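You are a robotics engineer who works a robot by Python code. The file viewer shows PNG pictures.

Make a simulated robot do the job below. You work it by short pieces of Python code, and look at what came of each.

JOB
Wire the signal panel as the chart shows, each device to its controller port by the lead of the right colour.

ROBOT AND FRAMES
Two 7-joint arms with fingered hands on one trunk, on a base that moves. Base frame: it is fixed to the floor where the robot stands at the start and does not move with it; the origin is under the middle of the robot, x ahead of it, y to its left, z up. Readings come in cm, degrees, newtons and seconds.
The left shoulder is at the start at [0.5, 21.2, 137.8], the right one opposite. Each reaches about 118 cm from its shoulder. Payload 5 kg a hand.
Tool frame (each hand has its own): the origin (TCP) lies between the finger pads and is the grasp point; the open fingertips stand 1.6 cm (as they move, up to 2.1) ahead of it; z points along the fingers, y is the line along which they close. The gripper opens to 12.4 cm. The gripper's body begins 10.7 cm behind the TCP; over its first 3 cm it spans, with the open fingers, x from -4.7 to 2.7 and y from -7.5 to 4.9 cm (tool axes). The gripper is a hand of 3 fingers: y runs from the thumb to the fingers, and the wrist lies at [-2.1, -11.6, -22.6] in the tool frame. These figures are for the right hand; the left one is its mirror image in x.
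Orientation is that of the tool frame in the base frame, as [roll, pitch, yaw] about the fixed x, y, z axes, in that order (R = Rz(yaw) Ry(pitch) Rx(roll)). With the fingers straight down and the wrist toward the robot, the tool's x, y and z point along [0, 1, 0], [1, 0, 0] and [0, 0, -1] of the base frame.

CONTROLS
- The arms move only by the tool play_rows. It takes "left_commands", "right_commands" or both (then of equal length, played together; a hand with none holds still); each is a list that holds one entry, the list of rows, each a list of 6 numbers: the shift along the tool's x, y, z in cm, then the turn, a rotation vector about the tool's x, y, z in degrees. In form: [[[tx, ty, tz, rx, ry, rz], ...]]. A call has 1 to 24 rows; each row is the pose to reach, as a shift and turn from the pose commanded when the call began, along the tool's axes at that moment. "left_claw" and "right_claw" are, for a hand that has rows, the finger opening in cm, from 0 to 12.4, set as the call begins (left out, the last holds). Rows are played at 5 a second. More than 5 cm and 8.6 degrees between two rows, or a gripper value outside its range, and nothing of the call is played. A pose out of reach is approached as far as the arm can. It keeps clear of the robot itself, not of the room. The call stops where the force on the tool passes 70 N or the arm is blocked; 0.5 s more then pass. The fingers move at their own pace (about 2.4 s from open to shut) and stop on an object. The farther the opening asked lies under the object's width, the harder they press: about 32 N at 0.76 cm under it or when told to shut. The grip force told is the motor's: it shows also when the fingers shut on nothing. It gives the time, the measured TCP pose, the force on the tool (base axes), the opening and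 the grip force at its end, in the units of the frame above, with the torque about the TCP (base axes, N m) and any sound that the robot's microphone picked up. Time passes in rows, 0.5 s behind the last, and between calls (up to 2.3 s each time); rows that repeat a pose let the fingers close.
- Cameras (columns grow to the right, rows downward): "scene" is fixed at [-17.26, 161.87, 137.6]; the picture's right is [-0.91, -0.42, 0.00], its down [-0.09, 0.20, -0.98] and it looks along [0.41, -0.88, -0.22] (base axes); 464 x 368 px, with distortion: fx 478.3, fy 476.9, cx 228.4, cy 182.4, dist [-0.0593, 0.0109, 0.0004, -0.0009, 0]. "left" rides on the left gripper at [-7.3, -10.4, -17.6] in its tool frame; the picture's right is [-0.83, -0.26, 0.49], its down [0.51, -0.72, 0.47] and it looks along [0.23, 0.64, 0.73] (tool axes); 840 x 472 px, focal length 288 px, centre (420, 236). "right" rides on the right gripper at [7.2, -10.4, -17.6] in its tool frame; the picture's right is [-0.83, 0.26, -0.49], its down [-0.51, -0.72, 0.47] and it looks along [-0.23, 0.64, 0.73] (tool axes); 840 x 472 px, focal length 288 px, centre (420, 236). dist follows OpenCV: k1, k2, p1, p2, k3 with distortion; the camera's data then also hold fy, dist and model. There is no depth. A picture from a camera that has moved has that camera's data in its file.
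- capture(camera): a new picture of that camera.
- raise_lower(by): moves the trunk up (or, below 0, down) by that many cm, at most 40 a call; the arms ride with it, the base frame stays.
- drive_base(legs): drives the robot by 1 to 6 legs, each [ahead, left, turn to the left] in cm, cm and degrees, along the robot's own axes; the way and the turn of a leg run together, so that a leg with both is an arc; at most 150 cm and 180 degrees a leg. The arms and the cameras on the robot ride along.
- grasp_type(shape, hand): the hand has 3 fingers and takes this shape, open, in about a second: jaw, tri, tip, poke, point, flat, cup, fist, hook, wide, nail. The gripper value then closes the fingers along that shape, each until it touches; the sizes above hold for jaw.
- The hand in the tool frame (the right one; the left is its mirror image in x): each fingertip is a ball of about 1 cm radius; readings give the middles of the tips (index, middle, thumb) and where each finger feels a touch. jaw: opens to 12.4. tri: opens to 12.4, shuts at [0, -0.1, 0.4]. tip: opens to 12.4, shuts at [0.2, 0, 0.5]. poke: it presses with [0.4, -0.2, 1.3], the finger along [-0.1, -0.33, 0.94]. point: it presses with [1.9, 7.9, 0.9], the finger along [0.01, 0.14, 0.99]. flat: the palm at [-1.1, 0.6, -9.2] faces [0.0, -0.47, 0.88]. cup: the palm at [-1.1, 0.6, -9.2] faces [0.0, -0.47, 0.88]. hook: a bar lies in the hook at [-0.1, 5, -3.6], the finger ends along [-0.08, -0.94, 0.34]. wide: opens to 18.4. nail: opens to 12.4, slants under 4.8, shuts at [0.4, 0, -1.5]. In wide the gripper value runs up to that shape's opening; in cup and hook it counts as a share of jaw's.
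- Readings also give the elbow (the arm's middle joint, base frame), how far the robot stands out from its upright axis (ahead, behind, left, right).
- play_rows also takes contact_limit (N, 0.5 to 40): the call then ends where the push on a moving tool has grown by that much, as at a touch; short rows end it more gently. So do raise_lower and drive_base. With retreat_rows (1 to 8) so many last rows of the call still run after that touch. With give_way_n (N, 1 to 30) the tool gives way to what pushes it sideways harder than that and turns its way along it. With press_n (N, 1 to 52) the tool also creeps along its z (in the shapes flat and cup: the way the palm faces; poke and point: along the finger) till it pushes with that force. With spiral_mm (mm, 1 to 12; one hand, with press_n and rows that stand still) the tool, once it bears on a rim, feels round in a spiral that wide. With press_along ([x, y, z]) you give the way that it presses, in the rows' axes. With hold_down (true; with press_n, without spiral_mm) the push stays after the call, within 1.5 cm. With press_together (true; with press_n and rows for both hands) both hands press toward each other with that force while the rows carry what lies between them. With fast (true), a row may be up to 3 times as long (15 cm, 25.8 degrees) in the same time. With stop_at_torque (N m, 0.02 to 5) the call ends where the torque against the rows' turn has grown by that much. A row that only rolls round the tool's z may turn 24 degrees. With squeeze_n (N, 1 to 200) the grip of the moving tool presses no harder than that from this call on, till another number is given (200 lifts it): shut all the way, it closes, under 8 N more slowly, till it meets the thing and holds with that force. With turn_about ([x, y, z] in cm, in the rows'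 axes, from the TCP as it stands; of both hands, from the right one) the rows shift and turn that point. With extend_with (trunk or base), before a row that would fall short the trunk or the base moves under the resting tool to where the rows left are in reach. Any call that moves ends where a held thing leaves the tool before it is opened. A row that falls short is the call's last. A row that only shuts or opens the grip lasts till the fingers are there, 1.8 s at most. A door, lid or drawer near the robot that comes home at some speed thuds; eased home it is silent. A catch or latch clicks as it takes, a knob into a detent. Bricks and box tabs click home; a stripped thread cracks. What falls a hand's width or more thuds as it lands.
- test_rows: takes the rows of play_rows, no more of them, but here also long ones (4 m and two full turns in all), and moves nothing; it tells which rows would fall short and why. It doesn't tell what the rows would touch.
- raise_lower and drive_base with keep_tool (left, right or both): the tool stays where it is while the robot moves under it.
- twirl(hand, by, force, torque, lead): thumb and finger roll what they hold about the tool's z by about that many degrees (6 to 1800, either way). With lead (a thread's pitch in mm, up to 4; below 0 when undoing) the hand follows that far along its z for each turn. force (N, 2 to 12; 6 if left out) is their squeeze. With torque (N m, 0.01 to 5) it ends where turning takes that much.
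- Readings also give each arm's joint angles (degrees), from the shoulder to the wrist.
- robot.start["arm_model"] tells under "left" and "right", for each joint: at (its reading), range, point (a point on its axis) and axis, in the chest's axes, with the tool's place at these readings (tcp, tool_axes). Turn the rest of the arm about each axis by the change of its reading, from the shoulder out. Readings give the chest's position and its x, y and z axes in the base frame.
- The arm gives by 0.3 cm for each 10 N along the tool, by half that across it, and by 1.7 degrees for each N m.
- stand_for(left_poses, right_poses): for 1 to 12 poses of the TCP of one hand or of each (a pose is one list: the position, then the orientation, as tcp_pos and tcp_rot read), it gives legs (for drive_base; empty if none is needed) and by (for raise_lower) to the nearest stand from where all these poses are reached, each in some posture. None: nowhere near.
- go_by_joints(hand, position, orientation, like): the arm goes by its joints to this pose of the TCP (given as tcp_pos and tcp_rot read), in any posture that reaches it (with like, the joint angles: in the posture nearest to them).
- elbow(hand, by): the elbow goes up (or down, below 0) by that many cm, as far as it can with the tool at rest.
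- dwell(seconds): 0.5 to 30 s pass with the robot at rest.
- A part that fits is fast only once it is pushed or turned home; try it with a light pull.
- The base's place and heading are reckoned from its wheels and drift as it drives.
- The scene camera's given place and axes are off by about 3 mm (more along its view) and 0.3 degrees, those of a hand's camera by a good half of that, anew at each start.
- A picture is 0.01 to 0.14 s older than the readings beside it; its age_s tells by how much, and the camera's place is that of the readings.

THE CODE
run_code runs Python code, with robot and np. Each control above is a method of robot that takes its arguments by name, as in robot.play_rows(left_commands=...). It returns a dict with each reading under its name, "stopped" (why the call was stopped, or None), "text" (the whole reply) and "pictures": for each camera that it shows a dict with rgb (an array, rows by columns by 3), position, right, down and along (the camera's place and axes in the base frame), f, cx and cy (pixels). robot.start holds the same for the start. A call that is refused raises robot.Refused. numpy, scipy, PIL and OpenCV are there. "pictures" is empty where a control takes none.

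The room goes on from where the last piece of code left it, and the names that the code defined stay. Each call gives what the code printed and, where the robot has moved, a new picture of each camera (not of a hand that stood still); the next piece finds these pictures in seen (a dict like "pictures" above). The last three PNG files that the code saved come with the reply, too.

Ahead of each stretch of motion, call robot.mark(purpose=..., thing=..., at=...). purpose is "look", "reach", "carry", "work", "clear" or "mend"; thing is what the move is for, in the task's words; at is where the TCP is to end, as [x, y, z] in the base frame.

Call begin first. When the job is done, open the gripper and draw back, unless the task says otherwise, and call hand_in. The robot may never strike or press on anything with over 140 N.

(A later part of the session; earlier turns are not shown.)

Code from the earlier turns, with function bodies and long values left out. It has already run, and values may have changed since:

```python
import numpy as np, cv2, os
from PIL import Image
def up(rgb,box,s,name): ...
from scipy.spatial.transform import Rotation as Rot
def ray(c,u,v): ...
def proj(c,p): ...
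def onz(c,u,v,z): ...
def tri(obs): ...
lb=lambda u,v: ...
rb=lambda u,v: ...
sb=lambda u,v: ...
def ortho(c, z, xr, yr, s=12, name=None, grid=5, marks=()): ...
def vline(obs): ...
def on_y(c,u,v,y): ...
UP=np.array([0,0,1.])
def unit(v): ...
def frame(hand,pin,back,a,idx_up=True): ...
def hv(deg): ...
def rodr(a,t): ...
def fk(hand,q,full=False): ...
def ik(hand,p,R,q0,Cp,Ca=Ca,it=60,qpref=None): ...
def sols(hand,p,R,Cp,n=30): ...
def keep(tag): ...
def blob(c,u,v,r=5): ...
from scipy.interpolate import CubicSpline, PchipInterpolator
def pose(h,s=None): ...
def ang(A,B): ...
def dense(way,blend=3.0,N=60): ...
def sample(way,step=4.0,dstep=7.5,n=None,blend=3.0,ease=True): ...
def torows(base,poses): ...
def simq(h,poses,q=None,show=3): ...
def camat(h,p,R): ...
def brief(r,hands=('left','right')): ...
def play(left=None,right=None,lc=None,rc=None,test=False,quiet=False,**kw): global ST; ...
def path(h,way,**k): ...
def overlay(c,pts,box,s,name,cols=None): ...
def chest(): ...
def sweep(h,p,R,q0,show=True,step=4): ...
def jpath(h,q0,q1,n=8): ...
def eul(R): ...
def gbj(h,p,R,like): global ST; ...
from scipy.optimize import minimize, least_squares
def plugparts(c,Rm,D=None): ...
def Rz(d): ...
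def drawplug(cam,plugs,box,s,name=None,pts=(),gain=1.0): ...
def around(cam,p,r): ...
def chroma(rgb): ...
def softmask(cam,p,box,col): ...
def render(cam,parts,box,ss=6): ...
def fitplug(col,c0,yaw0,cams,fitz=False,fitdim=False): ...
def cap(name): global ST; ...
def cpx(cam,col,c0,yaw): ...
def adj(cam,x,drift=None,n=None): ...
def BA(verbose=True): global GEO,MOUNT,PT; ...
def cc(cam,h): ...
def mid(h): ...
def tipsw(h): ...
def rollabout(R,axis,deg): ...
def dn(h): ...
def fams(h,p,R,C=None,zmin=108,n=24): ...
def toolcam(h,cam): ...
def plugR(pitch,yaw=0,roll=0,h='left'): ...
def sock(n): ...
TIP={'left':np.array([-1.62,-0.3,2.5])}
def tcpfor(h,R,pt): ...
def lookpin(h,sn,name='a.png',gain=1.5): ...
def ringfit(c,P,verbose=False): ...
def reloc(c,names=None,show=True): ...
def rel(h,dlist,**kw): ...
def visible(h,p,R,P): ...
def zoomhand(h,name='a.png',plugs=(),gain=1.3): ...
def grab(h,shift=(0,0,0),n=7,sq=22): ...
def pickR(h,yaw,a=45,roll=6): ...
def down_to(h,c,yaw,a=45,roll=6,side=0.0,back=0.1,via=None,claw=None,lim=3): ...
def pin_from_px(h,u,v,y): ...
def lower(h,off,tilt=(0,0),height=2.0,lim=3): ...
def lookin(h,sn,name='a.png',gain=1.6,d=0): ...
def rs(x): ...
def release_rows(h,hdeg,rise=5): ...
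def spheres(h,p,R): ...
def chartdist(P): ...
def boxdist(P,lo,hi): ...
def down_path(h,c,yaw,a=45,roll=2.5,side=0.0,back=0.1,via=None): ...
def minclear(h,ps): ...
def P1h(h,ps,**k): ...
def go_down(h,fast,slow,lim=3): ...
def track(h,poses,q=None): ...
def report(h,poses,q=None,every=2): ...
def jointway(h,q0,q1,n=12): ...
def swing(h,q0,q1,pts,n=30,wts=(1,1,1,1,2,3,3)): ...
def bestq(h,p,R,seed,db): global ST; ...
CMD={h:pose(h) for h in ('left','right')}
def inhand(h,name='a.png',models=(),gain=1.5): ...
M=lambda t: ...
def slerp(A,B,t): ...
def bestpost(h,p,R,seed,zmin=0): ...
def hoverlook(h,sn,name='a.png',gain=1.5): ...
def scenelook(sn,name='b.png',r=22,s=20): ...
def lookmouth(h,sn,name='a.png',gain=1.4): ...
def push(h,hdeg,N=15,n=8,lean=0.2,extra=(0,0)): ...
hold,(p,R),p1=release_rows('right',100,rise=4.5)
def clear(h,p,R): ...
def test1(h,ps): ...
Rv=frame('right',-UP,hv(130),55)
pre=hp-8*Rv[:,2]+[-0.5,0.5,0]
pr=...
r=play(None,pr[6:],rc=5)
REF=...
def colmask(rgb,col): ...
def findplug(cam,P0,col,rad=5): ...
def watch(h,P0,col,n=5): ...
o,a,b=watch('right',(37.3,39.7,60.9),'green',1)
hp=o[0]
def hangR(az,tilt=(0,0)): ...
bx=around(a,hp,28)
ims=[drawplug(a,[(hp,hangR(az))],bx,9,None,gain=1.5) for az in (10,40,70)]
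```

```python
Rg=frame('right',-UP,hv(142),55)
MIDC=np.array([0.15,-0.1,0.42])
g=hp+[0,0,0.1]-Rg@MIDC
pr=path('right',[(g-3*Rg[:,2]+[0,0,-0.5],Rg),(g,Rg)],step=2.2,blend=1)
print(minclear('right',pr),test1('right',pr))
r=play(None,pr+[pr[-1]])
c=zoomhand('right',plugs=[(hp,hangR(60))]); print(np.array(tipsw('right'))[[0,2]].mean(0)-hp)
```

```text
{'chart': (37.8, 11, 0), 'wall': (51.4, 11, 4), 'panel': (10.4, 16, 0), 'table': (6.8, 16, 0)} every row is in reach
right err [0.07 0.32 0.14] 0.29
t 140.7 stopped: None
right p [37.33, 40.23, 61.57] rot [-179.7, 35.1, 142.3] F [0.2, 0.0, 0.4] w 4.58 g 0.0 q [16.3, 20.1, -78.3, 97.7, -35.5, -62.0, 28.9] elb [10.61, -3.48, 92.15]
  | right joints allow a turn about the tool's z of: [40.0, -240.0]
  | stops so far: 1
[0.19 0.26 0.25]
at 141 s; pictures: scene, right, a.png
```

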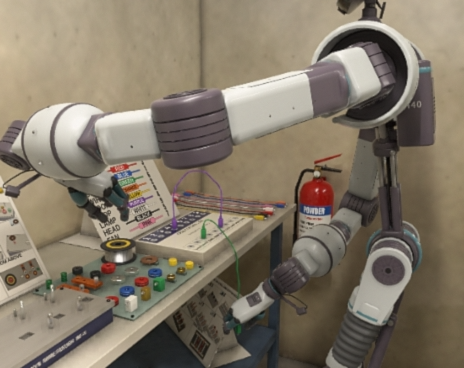

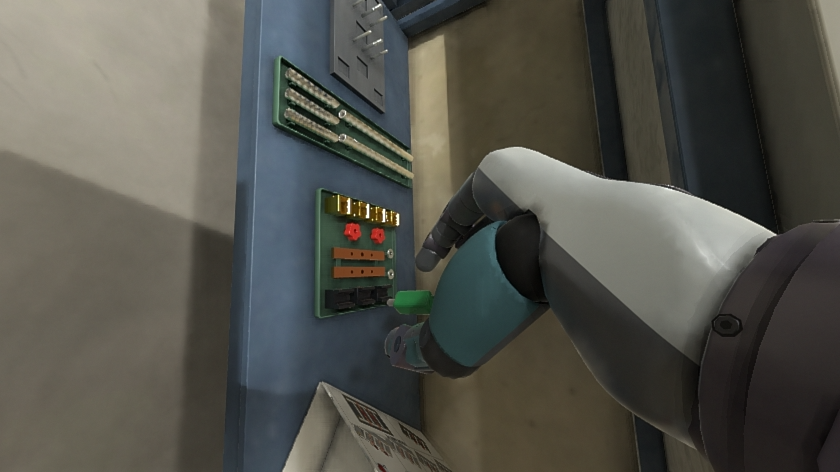

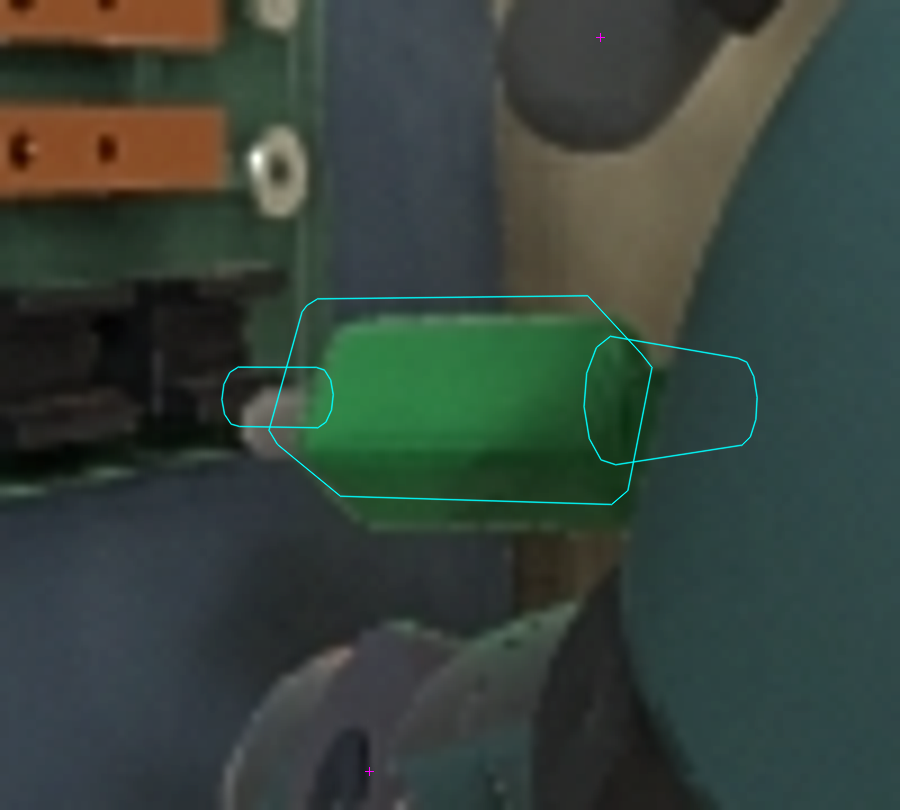

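```python
p,R=CMD['right']; p2=p-0.5*R[:,1]+[0,0,0.05]
r=play(None,[(p2,R)]*2+[(p2,R)]*6,rc=0,squeeze_n=20); print(r['right_fingertips'])
tc=inhand('right',models=[(np.array([0.15,-0.1,0.5]),plugR(55,h='right'))])
```

```text
right err [ 0.08 -0.13 -0.11] 0.0
t 143.4 stopped: None
right p [37.1, 39.71, 61.51] rot [-179.7, 35.1, 142.3] F [-0.2, 0.1, -0.2] w 0.35 g 20.1 q [16.0, 20.7, -78.2, 98.2, -35.7, -61.9, 29.0] elb [9.82, -3.88, 92.45]
  | left_mean force: [-0.07, -0.07, -0.27]
  | right_mean force: [0.05, -0.12, -0.05]
  | right_touch: [[0.25, 0.55, 0.59], -, [-0.06, -0.84, 0.4]]
  | right joints allow a turn about the tool's z of: [30.0, -240.0]
  | stops so far: 1
[[0.36, 1.25, 0.66], [-1.29, -0.46, -6.35], [-0.2, -1.61, 0.45]]
at 143 s; pictures: scene, right, a.png
```

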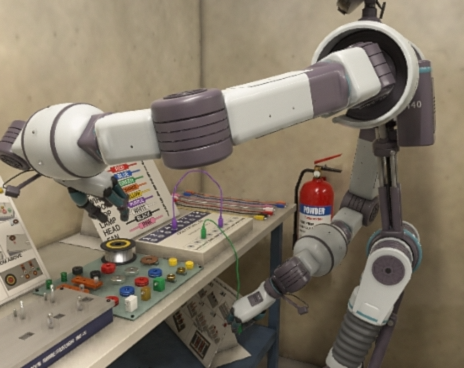

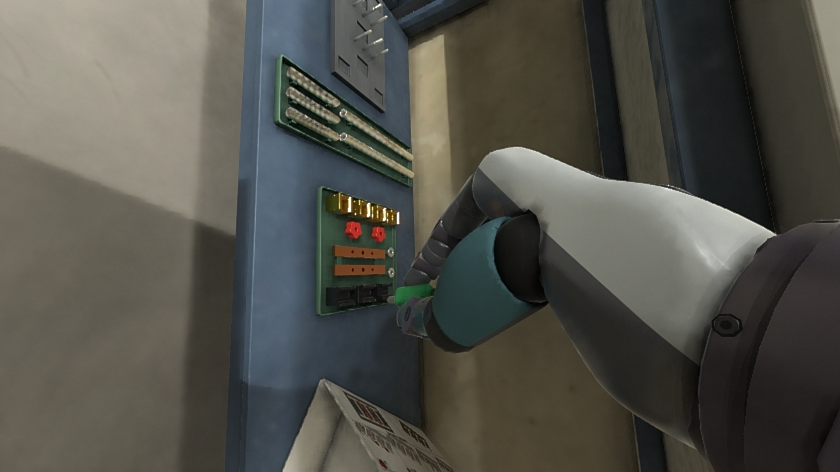

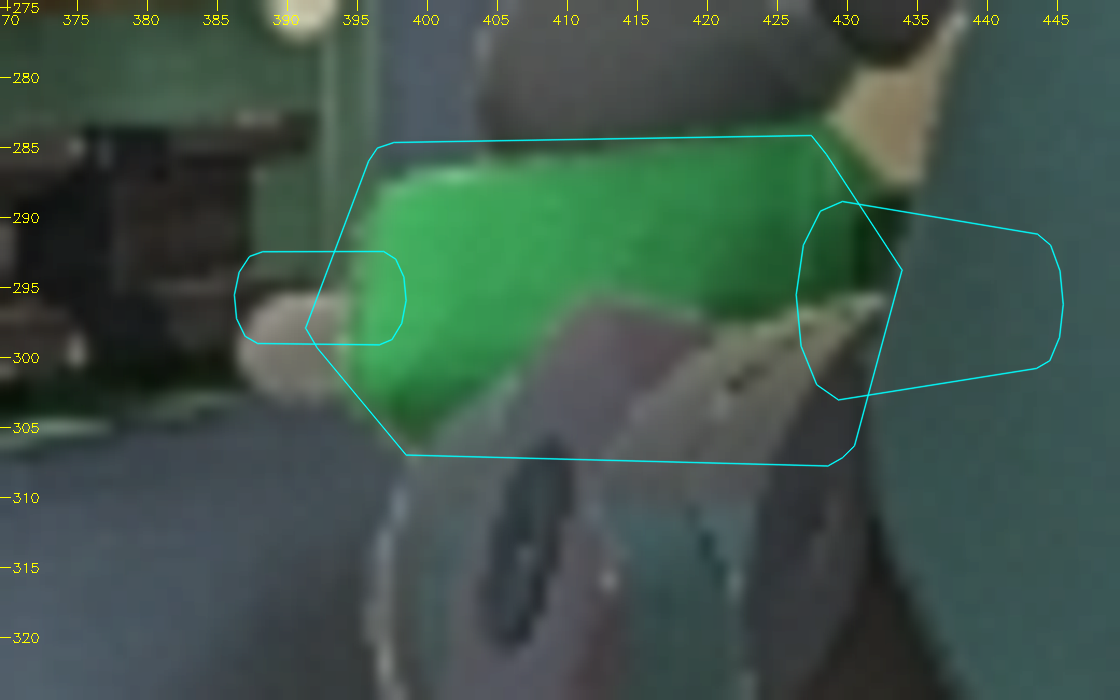

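```python
def RH(h,deg,a): return frame(h,-UP,hv(deg),a)
TIP['right']=np.array([1.25,-0.45,2.3])
RIc=RH('right',268,55); hov=tcpfor('right',RIc,sock('c6')+[0,0,2.0])
p,R=CMD['right']
way=[(p,R),(np.array([33.5,39,68.]),R),(np.array([33.5,37,90.]),RH('right',150,55)),(np.array([37,32,103.]),RH('right',175,55)),(np.array([45,26,109.]),RH('right',215,55)),(np.array([56,26,108.]),RH('right',258,55)),(hov+[0.5,-1.5,6],RIc),(hov,RIc)]
pr=sample(way,step=4.6,dstep=8.2,blend=2.5); print(len(pr)); tr=report('right',pr)
print([round(np.linalg.norm(p+[0,0,3]-sock('d3')-[0,0,4])) for p,R in pr])
```

```text
24
0 ok [36. 40. 64.] [ 15.  22. -78. 102. -35. -64.  27.] dq 4 E [10. -5. 93.] W [20. 37. 83.]
2 ok [34. 39. 72.] [ 15.  25. -79. 116. -33. -72.  21.] dq 7 E [ 9. -7. 94.] W [18. 36. 92.]
4 ok [34. 38. 81.] [ 18.  27. -78. 128. -27. -79.  13.] dq 6 E [11. -9. 95.] W [ 18.  34. 101.]
6 ok [34. 37. 90.] [ 22.  28. -76. 139. -19. -86.   5.] dq 5 E [ 14. -10.  96.] W [ 18.  32. 110.]
7 FAIL [35. 35. 94.] [ 26.  32. -74. 144.  -9. -85.   0.] dq 10 E [ 17. -13.  98.] W [ 20.  29. 114.]
8 FAIL [36. 34. 99.] [ 31.  37. -70. 144.   3. -82.  -4.] dq 13 E [ 20. -16. 101.] W [ 25.  26. 115.]
9 FAIL [ 37.  32. 102.] [ 37.  42. -66. 144.  17. -77.  -9.] dq 14 E [ 22. -20. 106.] W [ 29.  22. 118.]
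10 FAIL [ 39.  31. 104.] [ 42.  48. -63. 144.  31. -68. -16.] dq 13 E [ 23. -24. 110.] W [ 32.  19. 121.]
11 FAIL [ 40.  30. 105.] [ 47.  52. -62. 144.  44. -60. -26.] dq 13 E [ 24. -26. 114.] W [ 34.  16. 123.]
12 FAIL [ 42.  28. 107.] [ 51.  56. -62. 144.  59. -54. -40.] dq 15 E [ 24. -28. 118.] W [ 36.  14. 126.]
14 ok [ 45.  26. 109.] [ 58.  59. -61. 136.  90. -53. -71.] dq 16 E [ 25. -30. 122.] W [ 43.  10. 128.]
16 ok [ 49.  26. 109.] [ 61.  54. -60. 124. 106. -64. -96.] dq 11 E [ 28. -27. 121.] W [ 51.  10. 128.]
18 ok [ 53.  26. 108.] [  64.   47.  -60.  111.  115.  -79. -113.] dq 8 E [ 33. -23. 120.] W [ 60.  11. 128.]
20 ok [ 58.  28. 105.] [  67.   38.  -63.   96.  116.  -91. -129.] dq 8 E [ 37. -17. 119.] W [ 68.  15. 125.]
22 ok [60. 31. 97.] [  65.   31.  -67.   85.  112.  -93. -139.] dq 4 E [ 39. -12. 116.] W [ 71.  19. 117.]
23 ok [60. 31. 95.] [  64.   30.  -68.   84.  111.  -92. -140.] dq 1 E [ 39. -11. 115.] W [ 71.  19. 114.]
{'chart': (8.9, 23, 23), 'wall': (16.4, 22, 22), 'panel': (2.8, 6, 23), 'table': (1.7, 11, 4)}
[30, 27, 24, 21, 18, 16, 15, 15, 17, 19, 20, 21, 22, 23, 24, 24, 24, 24, 25, 25, 23, 21, 18, 17]
at 143 s; pictures: none, as the robot has not moved
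```

```python
way=[(p,R),(np.array([33.5,39.5,68.]),R),(np.array([33.8,39,88.]),RH('right',142,55)),(np.array([42,35,102.]),RH('right',148,55)),(np.array([52,30,109.5]),RH('right',170,55)),(np.array([60,30,109.]),RH('right',235,55)),(hov+[1,-1,7],RIc),(hov,RIc)]
pr=sample(way,step=4.7,dstep=8.3,blend=2.5); print(len(pr)); tr=report('right',pr)
print(test1('right',pr[:24]))
```

```text
27
0 ok [36. 40. 64.] [ 15.  22. -78. 102. -35. -64.  27.] dq 4 E [10. -5. 93.] W [20. 38. 83.]
2 ok [34. 39. 72.] [ 15.  24. -78. 115. -33. -74.  21.] dq 6 E [ 9. -6. 93.] W [18. 37. 92.]
4 ok [34. 39. 81.] [ 16.  23. -77. 126. -30. -83.  14.] dq 5 E [10. -6. 93.] W [ 18.  37. 101.]
6 ok [35. 38. 90.] [ 20.  22. -74. 135. -24. -92.   7.] dq 4 E [13. -5. 93.] W [ 19.  36. 110.]
8 ok [40. 36. 98.] [ 26.  22. -67. 141. -12. -97.   0.] dq 7 E [19. -5. 95.] W [ 24.  33. 118.]
10 ok [ 45.  33. 104.] [ 34.  26. -56. 144.   8. -94.  -7.] dq 13 E [24. -8. 99.] W [ 30.  28. 124.]
12 ok [ 52.  30. 109.] [ 41.  34. -45. 139.  36. -82. -21.] dq 13 E [ 27. -15. 105.] W [ 39.  21. 129.]
14 ok [ 54.  30. 109.] [ 44.  39. -43. 133.  55. -72. -39.] dq 10 E [ 28. -18. 108.] W [ 44.  17. 129.]
16 ok [ 56.  30. 109.] [ 48.  40. -43. 125.  74. -69. -61.] dq 11 E [ 29. -19. 110.] W [ 50.  15. 129.]
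18 ok [ 58.  30. 109.] [ 51.  38. -43. 116.  89. -74. -82.] dq 10 E [ 31. -18. 112.] W [ 56.  14. 129.]
20 ok [ 60.  30. 109.] [  55.   35.  -44.  106.  100.  -83. -100.] dq 9 E [ 34. -16. 112.] W [ 63.  14. 128.]
22 ok [ 60.  30. 106.] [  57.   31.  -47.   96.  104.  -93. -116.] dq 8 E [ 36. -13. 112.] W [ 68.  16. 125.]
24 ok [ 61.  30. 101.] [  59.   27.  -52.   87.  105. -103. -132.] dq 8 E [ 38. -10. 112.] W [ 72.  18. 121.]
26 ok [60. 31. 95.] [  56.   26.  -54.   84.  101. -101. -138.] dq 2 E [ 37.  -9. 110.] W [ 71.  19. 114.]
{'chart': (8.9, 23, 26), 'wall': (16.0, 22, 24), 'panel': (2.8, 6, 26), 'table': (1.1, 11, 4)}
every row is in reach
at 143 s; pictures: scene
```

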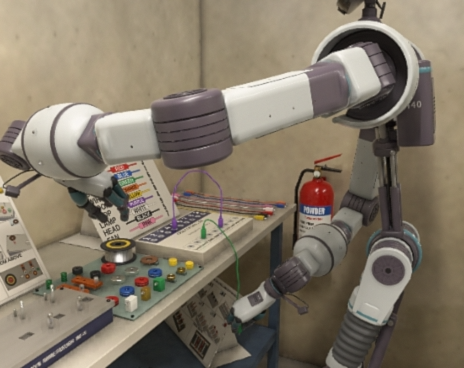

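```python
robot.mark(purpose='carry',thing='green lead, second plug to port 6',at=[float(x) for x in hov])
r=play(None,pr[:22]); assert not r['stopped']
```

```text
right err [-0.03 -0.27 -0.03] 0.46
t 148.4 stopped: None
right p [60.13, 29.74, 107.28] rot [179.8, 35.4, -117.4] F [-0.6, 0.2, -0.9] w 0.36 g 19.9 q [56.4, 33.8, -46.4, 101.2, 103.5, -87.5, -109.1] elb [35.07, -15.01, 112.37]
  | right_touch: [[0.26, 0.56, 0.52], -, [-0.09, -0.79, 0.45]]
  | right joints allow a turn about the tool's z of: [220.0, -100.0]
  | stops so far: 1
at 148 s; pictures: scene, right
```

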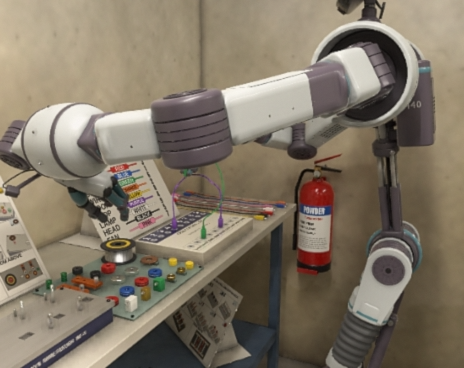

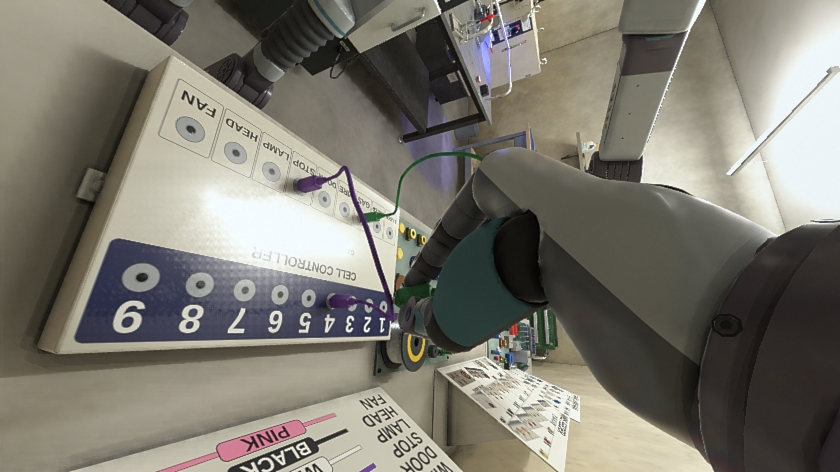

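```python
r=play(None,pr[22:]); print(r['right_fingertips'])
cam,c=hoverlook('right','c6'); cs,b=scenelook('c6')
cl=reloc(cc(cap('left')[0],'left'),show=False); overlay(cl,[sock('c6')+[0,0,z] for z in range(7)],around(cl,sock('c6')+[0,0,3],25),16,'c.png');
```

```text
right err [ 0.03 -0.23 -0.24] 0.19
t 149.8 stopped: None
right p [59.73, 30.82, 94.36] rot [-179.9, 35.1, -91.8] F [0.6, 0.6, -1.1] w 0.36 g 20.1 q [56.1, 26.2, -54.7, 84.2, 101.9, -100.7, -138.2] elb [36.88, -9.0, 110.26]
  | right_touch: [[0.13, 0.55, 0.51], -, [-0.1, -0.82, 0.45]]
  | right joints allow a turn about the tool's z of: [290.0, -50.0]
  | stops so far: 1
[[0.36, 1.25, 0.66], [-1.28, -0.26, -7.18], [-0.25, -1.46, 0.35]]
reloc [('c1', [0.23, -0.51]), ('c2', [0.22, -0.48]), ('c7', [0.21, -0.38]), ('c8', [0.22, -0.34]), ('c9', [0.2, -0.33]), ('d5', [0.27, -0.41]), ('d7', [0.28, -0.37]), ('d8', [0.28, -0.34]), ('d9', [0.27, -0.3])] [-0.15  0.3   0.09  0.01 -0.01  0.03] 0.30851237674846743
at 150 s; pictures: scene, right, a.png, b.png, c.png
```

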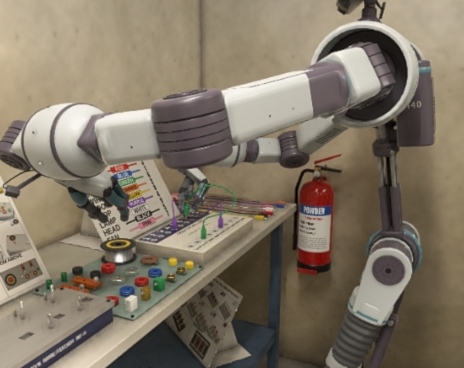

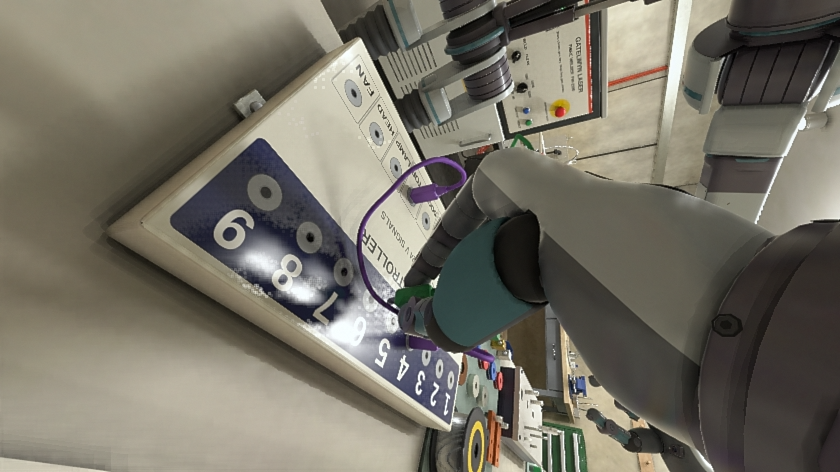

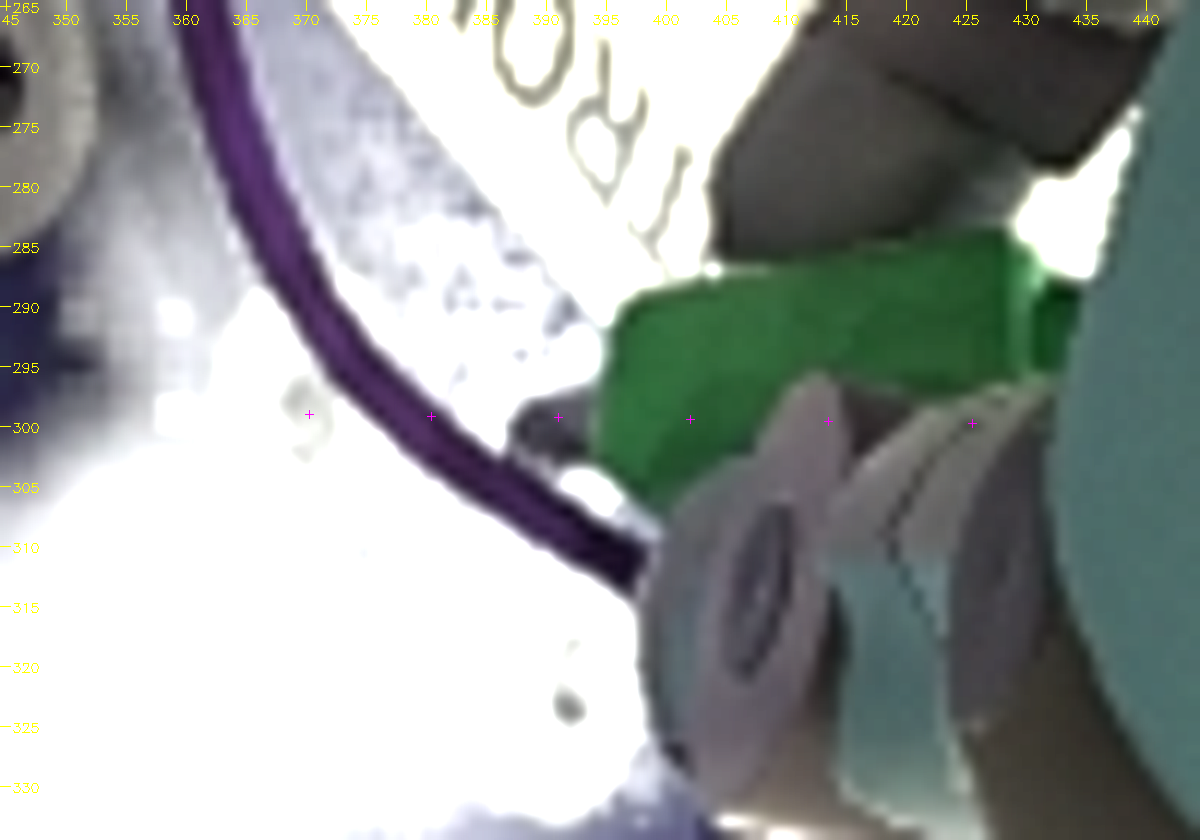

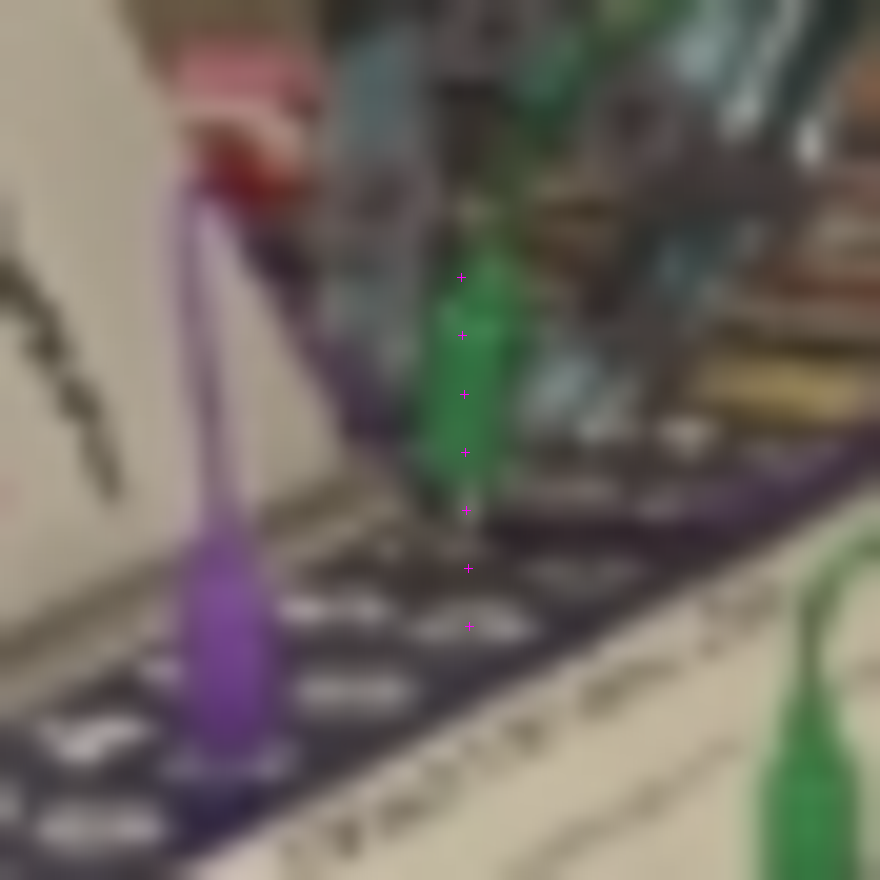

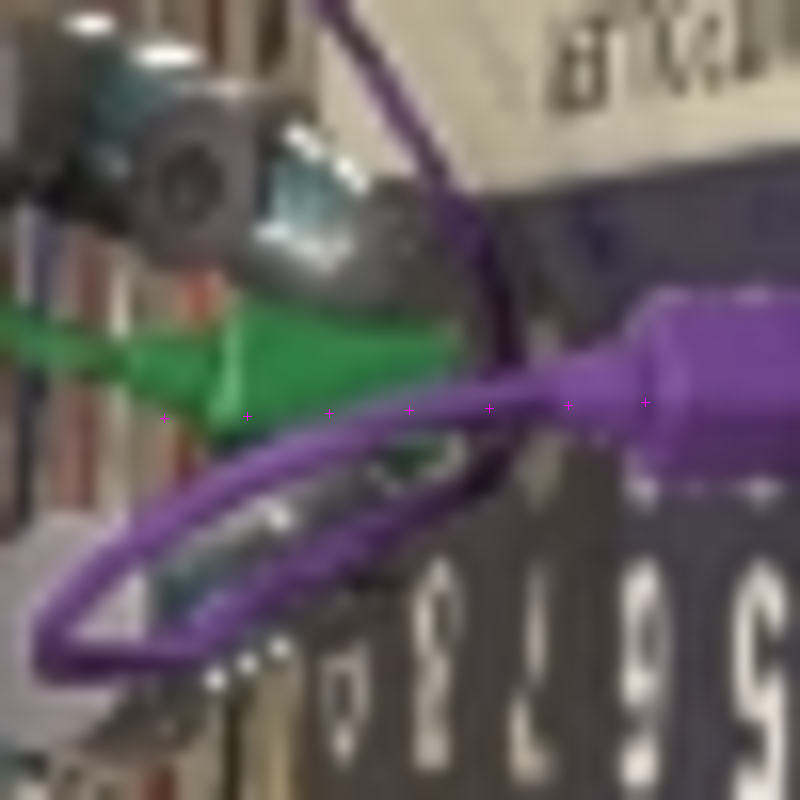

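```python
bL=around(cl,sock('c6')+[0,0,3],25)
Lc=np.array([(330,10),(400,110),(455,205),(490,280),(507,350),(510,420),(495,480),(440,515),(350,560),(260,610),(180,655)])/16+np.array(bL[:2])-0.47
Lc=np.vstack([np.linspace(a_,b_,20) for a_,b_ in zip(Lc[:-1],Lc[1:])])
for uv in [(361.5,266),(365,280),(371,293),(378,300),(386,305),(392,309),(397,312)]:
    best=min((tri([(c,*uv),(cl,*q)]) for q in Lc),key=lambda x:x[1][0]); print(uv,best[0]-sock('c6'),best[1])
print('pin tip',tri([(c,387,300.5),(cs,b[0]+468/20-0.47,b[1]+532/20-0.47)])[0]-sock('c6'))
print(np.array(tipsw('right'))-sock('c6'))
up(seen['scene']['rgb'],(150,150,270,250),10,'a.png'); up(cl['rgb'],(270,340,450,472),7,'b.png')
```

```text
(361.5, 266) [-0.94 -3.16  0.8 ] [0.01, 0.01]
(365, 280) [-0.23 -2.37  0.93] [0.01, 0.01]
(371, 293) [ 0.4  -1.57  1.25] [0.0, 0.0]
(378, 300) [ 0.58 -0.89  1.55] [0.0, 0.0]
(386, 305) [ 0.56 -0.11  1.81] [0.0, 0.0]
(392, 309) [0.56 0.5  2.02] [0.0, 0.0]
(397, 312) [0.53 1.01 2.19] [0.0, 0.0]
pin tip [0.03 0.02 1.63]
[[-1.67 -0.39  3.61]
 [-0.28 -3.6  10.97]
 [ 1.04 -0.16  4.22]]
at 150 s; pictures: a.png, b.png
```

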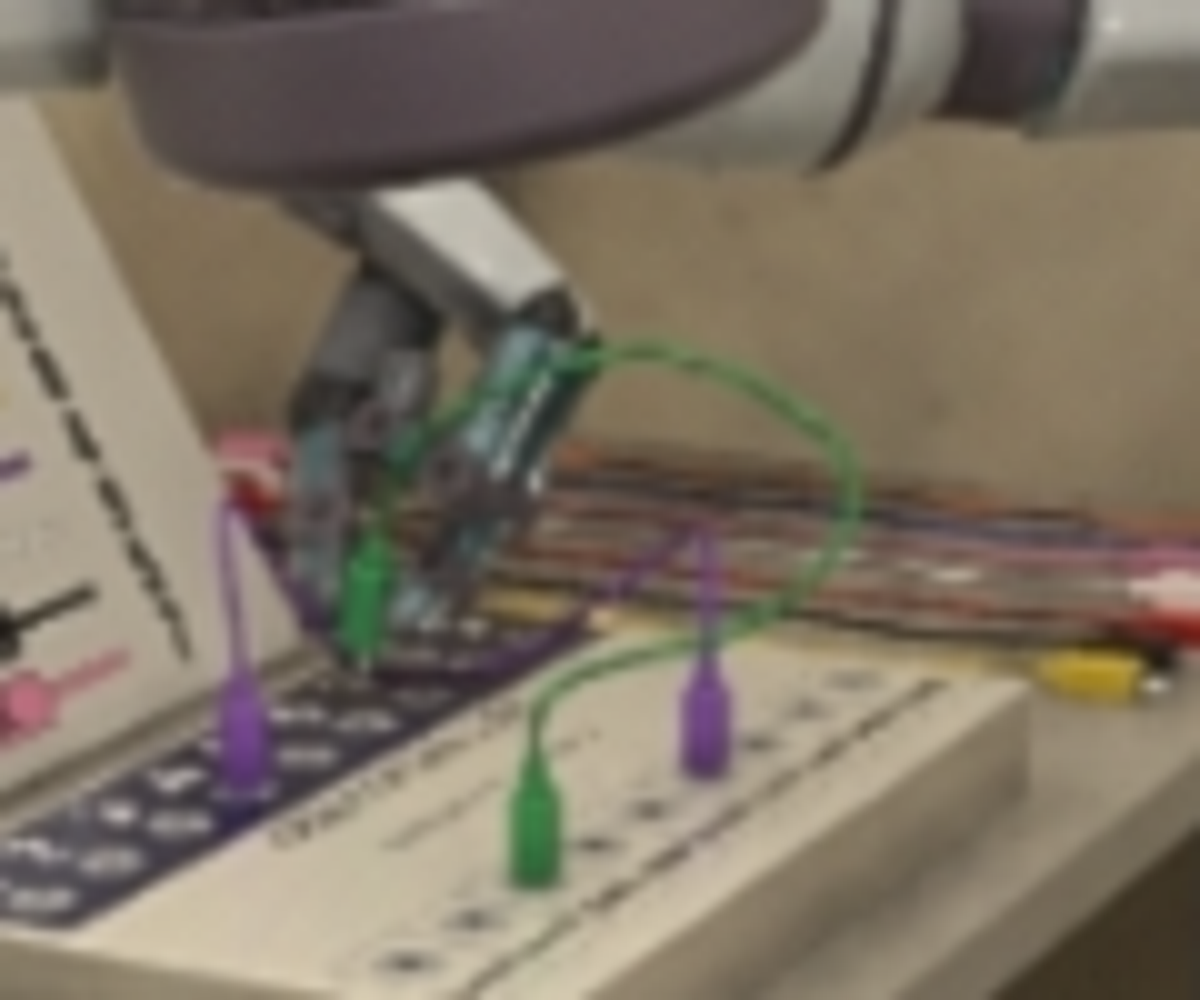

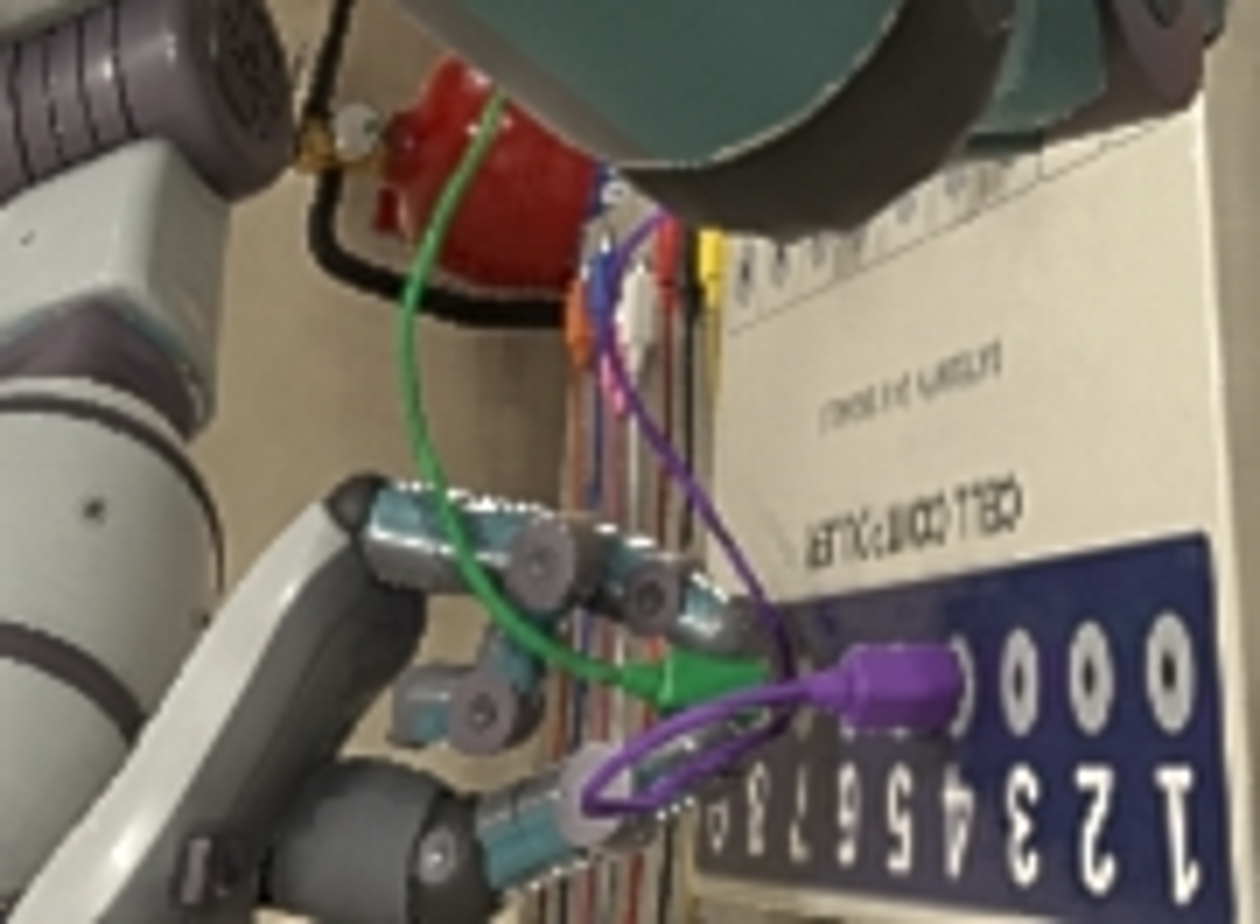

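```python
p,R=CMD['right']
Rt=Rot.from_rotvec(np.radians([0,7,0])).as_matrix()@RIc   # takes out the plug's lean toward -x
tipw=sock('c6')+[0.03,0.02,1.63]; TIP['right']=R.T@(tipw-p); print(TIP['right'])
hov=tcpfor('right',Rt,sock('c6')+[0,0,1.3])
Rm=RH('right',250,55)
way=[(p,R),(p+[-2,0.5,8],Rm),(np.array([58.5,30,109.5]),Rm),(np.array([66,27,107.]),Rm),(hov+[5.5,-2.5,1.5],Rt),(hov+[3,-1,0.1],Rt),(hov,Rt)]
pr=sample(way,step=3.5,dstep=8,blend=1.5); print(len(pr)); tr=report('right',pr); print(test1('right',pr))
```

```text
[ 1.12 -0.44  2.55]
13
0 ok [59. 31. 96.] [  56.   28.  -53.   88.  102.  -99. -134.] dq 5 E [ 36. -10. 110.] W [ 70.  19. 116.]
2 ok [ 58.  31. 103.] [  54.   32.  -49.  100.  103.  -90. -116.] dq 8 E [ 35. -13. 111.] W [ 65.  17. 122.]
4 ok [ 59.  30. 109.] [  59.   33.  -47.  101.  106.  -93. -112.] dq 2 E [ 36. -14. 114.] W [ 66.  15. 129.]
6 ok [ 65.  27. 107.] [  61.   31.  -47.   90.  106.  -96. -120.] dq 6 E [ 38. -13. 115.] W [ 72.  13. 127.]
8 ok [ 66.  28. 101.] [  61.   26.  -50.   78.  107. -103. -132.] dq 6 E [ 39.  -9. 114.] W [ 76.  14. 120.]
10 ok [65. 29. 95.] [  61.   22.  -54.   69.  106. -108. -142.] dq 4 E [ 40.  -5. 112.] W [ 78.  17. 113.]
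12 ok [60. 31. 94.] [  57.   24.  -54.   78.  106. -105. -137.] dq 3 E [ 38.  -7. 110.] W [ 74.  19. 112.]
{'chart': (2.1, 22, 10), 'wall': (9.4, 22, 10), 'panel': (2.2, 0, 12), 'table': (6.1, 0, 12)}
every row is in reach
at 150 s; pictures: scene
```

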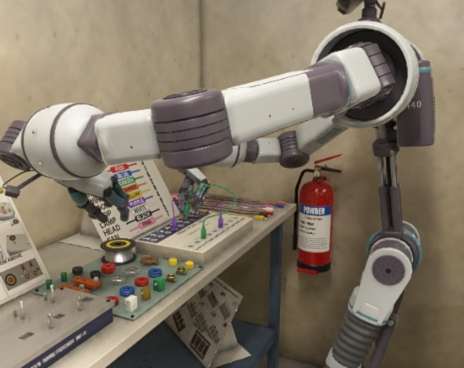

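```python
robot.mark(purpose='mend',thing='free the purple cable from under the green plug',at=[60.5,29,109])
Rt=Rot.from_rotvec(np.radians([-2,8,0])).as_matrix()@RIc
hov=tcpfor('right',Rt,sock('c6')+[0,0,1.3])
pr=sample([(p,R),(p+[-2,0.5,8],Rm),(np.array([58.5,30,109.5]),Rm),(np.array([64.5,27,107.]),Rm)],step=3.2,dstep=8,blend=1.5)
r=play(None,pr)
```

```text
right err [-0.23 -0.02  0.19] 0.14
t 152.3 stopped: None
right p [64.27, 26.98, 107.19] rot [179.9, 35.1, -110.1] F [0.1, -0.3, -0.2] w 0.36 g 20.4 q [60.1, 31.2, -46.2, 90.4, 106.0, -96.5, -119.5] elb [37.62, -12.95, 113.97]
  | right_touch: [[0.12, 0.54, 0.43], -, [-0.07, -0.8, 0.45]]
  | right joints allow a turn about the tool's z of: [220.0, -70.0]
  | stops so far: 1
at 152 s; pictures: scene, right
```

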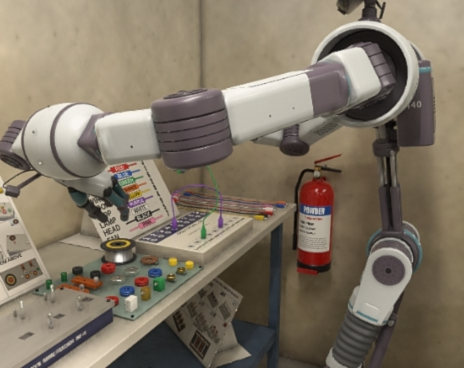

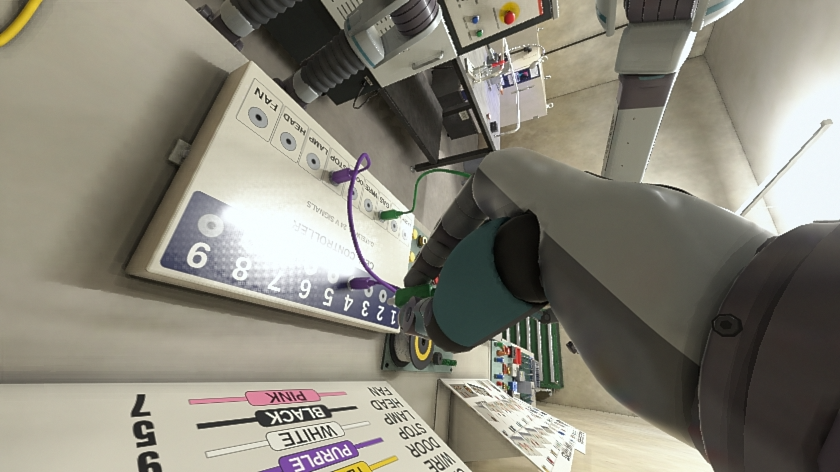

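```python
from scipy.spatial import cKDTree
def cablepx(cam,col):
    rgb=np.asarray(cam['rgb']); s=2
    big=cv2.resize(rgb.astype(np.uint8),None,fx=s,fy=s,interpolation=cv2.INTER_CUBIC)
    ch=chroma(big); bg=chroma(np.array([150,142,122.])); cf=chroma(np.array(REF[col],float))-bg; ch=ch-bg; n=np.linalg.norm(ch,axis=-1)
    m=((ch@cf)/(n*np.linalg.norm(cf)+1e-6)>0.92)&(n>0.33*np.linalg.norm(cf))&(big.max(-1)>35)
    Y,X=np.nonzero(m); return np.stack([(X+0.5)/s-0.5,(Y+0.5)/s-0.5],1)
def curve(x,A_,B_,ta=UP,tb=UP,n=60):
    K=np.vstack([A_,x.reshape(-1,3),B_]); t=np.linspace(0,1,len(K))
    return CubicSpline(t,K,bc_type=((1,38*np.array(ta)),(1,-38*np.array(tb))))(np.linspace(0,1,n))
def fitcable(col,A_,B_,cams,init=None,Lc=38.0):
    px=[cablepx(cam,col) for cam in cams]; best=None; A_=np.array(A_,float); B_=np.array(B_,float)
    u=unit((B_-A_)*[1,1,0]); nrm=np.array([-u[1],u[0],0]); t=np.linspace(0,1,9)[1:-1]
    inits=[init] if init is not None else [np.array([A_+(B_-A_)*(1-np.cos(np.pi*k))/2+np.sin(np.pi*k)**0.8*13*(UP*np.cos(l*np.sin(np.pi*k))+nrm*np.sin(l*np.sin(np.pi*k))) for k in t]).ravel() for l in (0,0.6,-0.6,1.1,-1.1)]
    trees=[cKDTree(p_) if len(p_) else None for p_ in px]
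    for x0 in inits:
        def res(x):
            Cv=curve(x,A_,B_); d=np.linalg.norm(np.diff(Cv,axis=0),axis=1); out=[(d-Lc/59)*6,np.diff(Cv,2,axis=0).ravel()*4]
            for cam,tr_ in zip(cams,trees):
                if tr_ is None: continue
                z=(Cv-cam['position'])@cam['along']; dd=tr_.query(proj(cam,Cv))[0]*z/cam['f']; out.append(np.sqrt(np.log1p((dd/0.5)**2))*0.6)
            return np.concatenate(out)
        s=least_squares(res,x0,max_nfev=40)
        if best is None or s.cost<best.cost: best=s
    return curve(best.x,A_,B_),best.x,best.cost
def allcams():
    return [reloc(cc(cap('right')[0],'right'),show=False),reloc(cc(cap('left')[0],'left'),show=False),cc(cap('scene')[0],'scene')]
def showcables(cams,cables,name='a.png'):
    ims=[]
    for cam in cams:
        pts=np.vstack(list(cables.values())); uv=proj(cam,np.vstack([pts,[sock(n) for n in ('c1','c9','d1','d9')]])); lo=uv.min(0)-6; hi=uv.max(0)+6; sz=int(max(hi-lo)); m=(lo+hi)/2
        box=(int(m[0]-sz/2),int(m[1]-sz/2),int(m[0]-sz/2)+sz,int(m[1]-sz/2)+sz); ims.append(cv2.resize(overlay(cam,pts[::2],box,600/sz,None),(600,600)))
    Image.fromarray(np.hstack(ims)).save(name)
def planview(cables,name='b.png',hand=None):
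    s=20; im=np.full((34*s,48*s,3),235,np.uint8); f=lambda P:(int((58-P[1])*s),int((72-P[0])*s))
    cv2.rectangle(im,f((65.1,53)),f((42.4,17.4)),(120,120,120),1)
    for a_ in 'cd':
        for k in range(1,10): cv2.circle(im,f(sock(a_+str(k))),13,(0,0,0),1); cv2.putText(im,a_+str(k),f(sock(a_+str(k))+[2.2 if a_=='c' else -2.2,0.5,0]),0,0.5,(0,0,0),1)
    for col,Cv in cables.items():
        cl_=dict(REF,white=(170,170,170),black=(0,0,0))[col]
        for i in range(len(Cv)-1): cv2.line(im,f(Cv[i]),f(Cv[i+1]),cl_,3)
        for i in range(6,len(Cv)-3,6): cv2.putText(im,'%d'%round(Cv[i][2]-90),f(Cv[i]+[0,-0.3,0]),0,0.55,cl_,2)
    Image.fromarray(im).save(name)
cams=allcams(); CAB={}
CAB['purple'],xp,cost=fitcable('purple',sock('d6')+[0,0,4],sock('c4')+[0,0,4],cams); print(cost)
p,R=pose('right')
CAB['green'],xg,cost=fitcable('green',sock('d3')+[0,0,4],p+R@TIP['right']+[-0.6,0,4.7],cams); print(cost)
showcables(cams,CAB); planview(CAB)
```

```text
14.203779356601826
90.68993790413352
at 152 s; pictures: a.png, b.png
```

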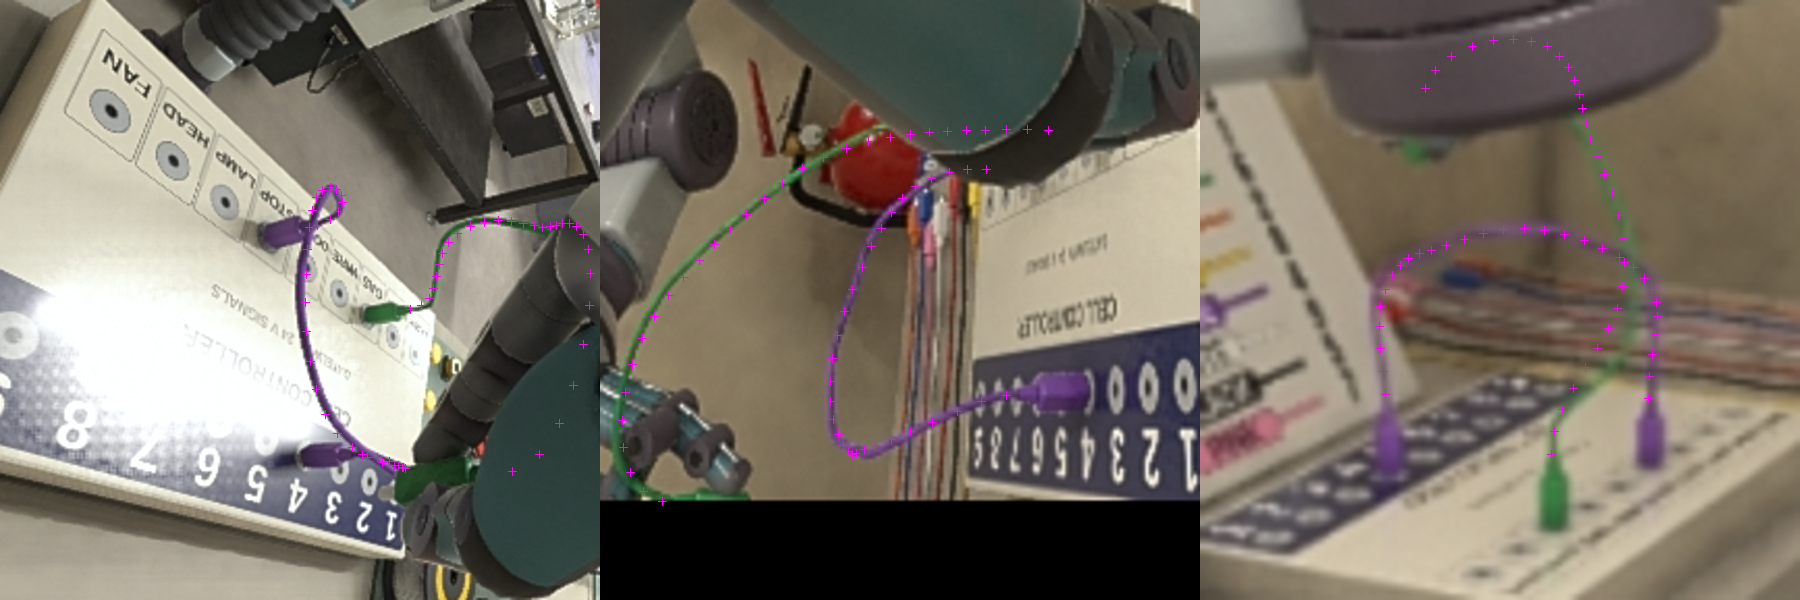

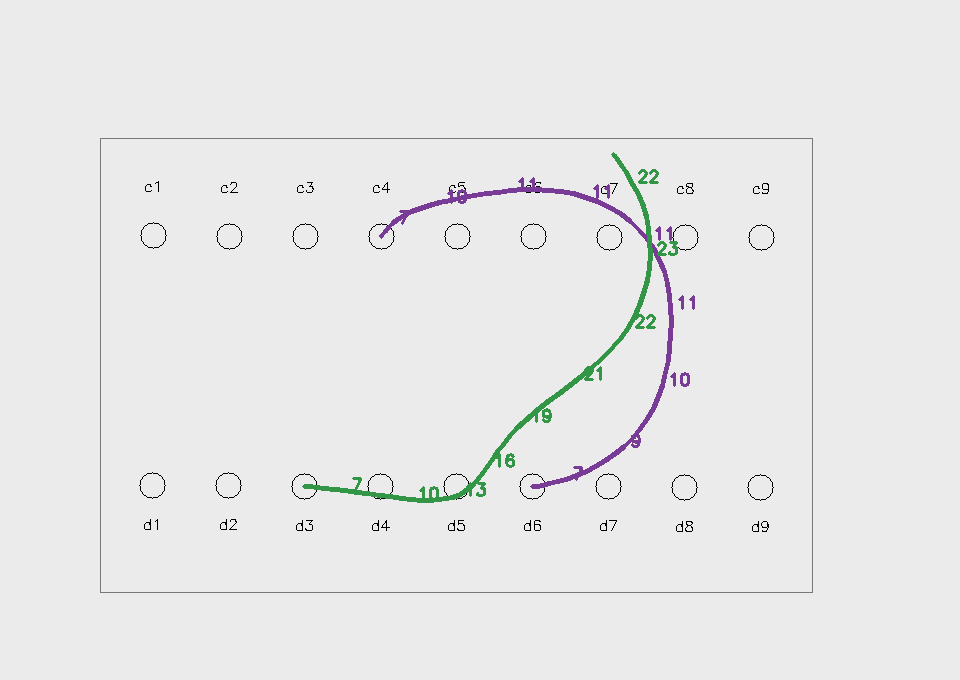

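```python
from PIL import Image
for c in ['scene','left','right']:
    im=cap(c)[0]
    Image.fromarray(im['rgb']).resize((im['rgb'].shape[1]*(3 if c=='scene' else 2),im['rgb'].shape[0]*(3 if c=='scene' else 2)),Image.LANCZOS).save(f'/tmp/{c}_now.png')
```

```text
at 152 s; pictures: scene_now.png, left_now.png, right_now.png
```

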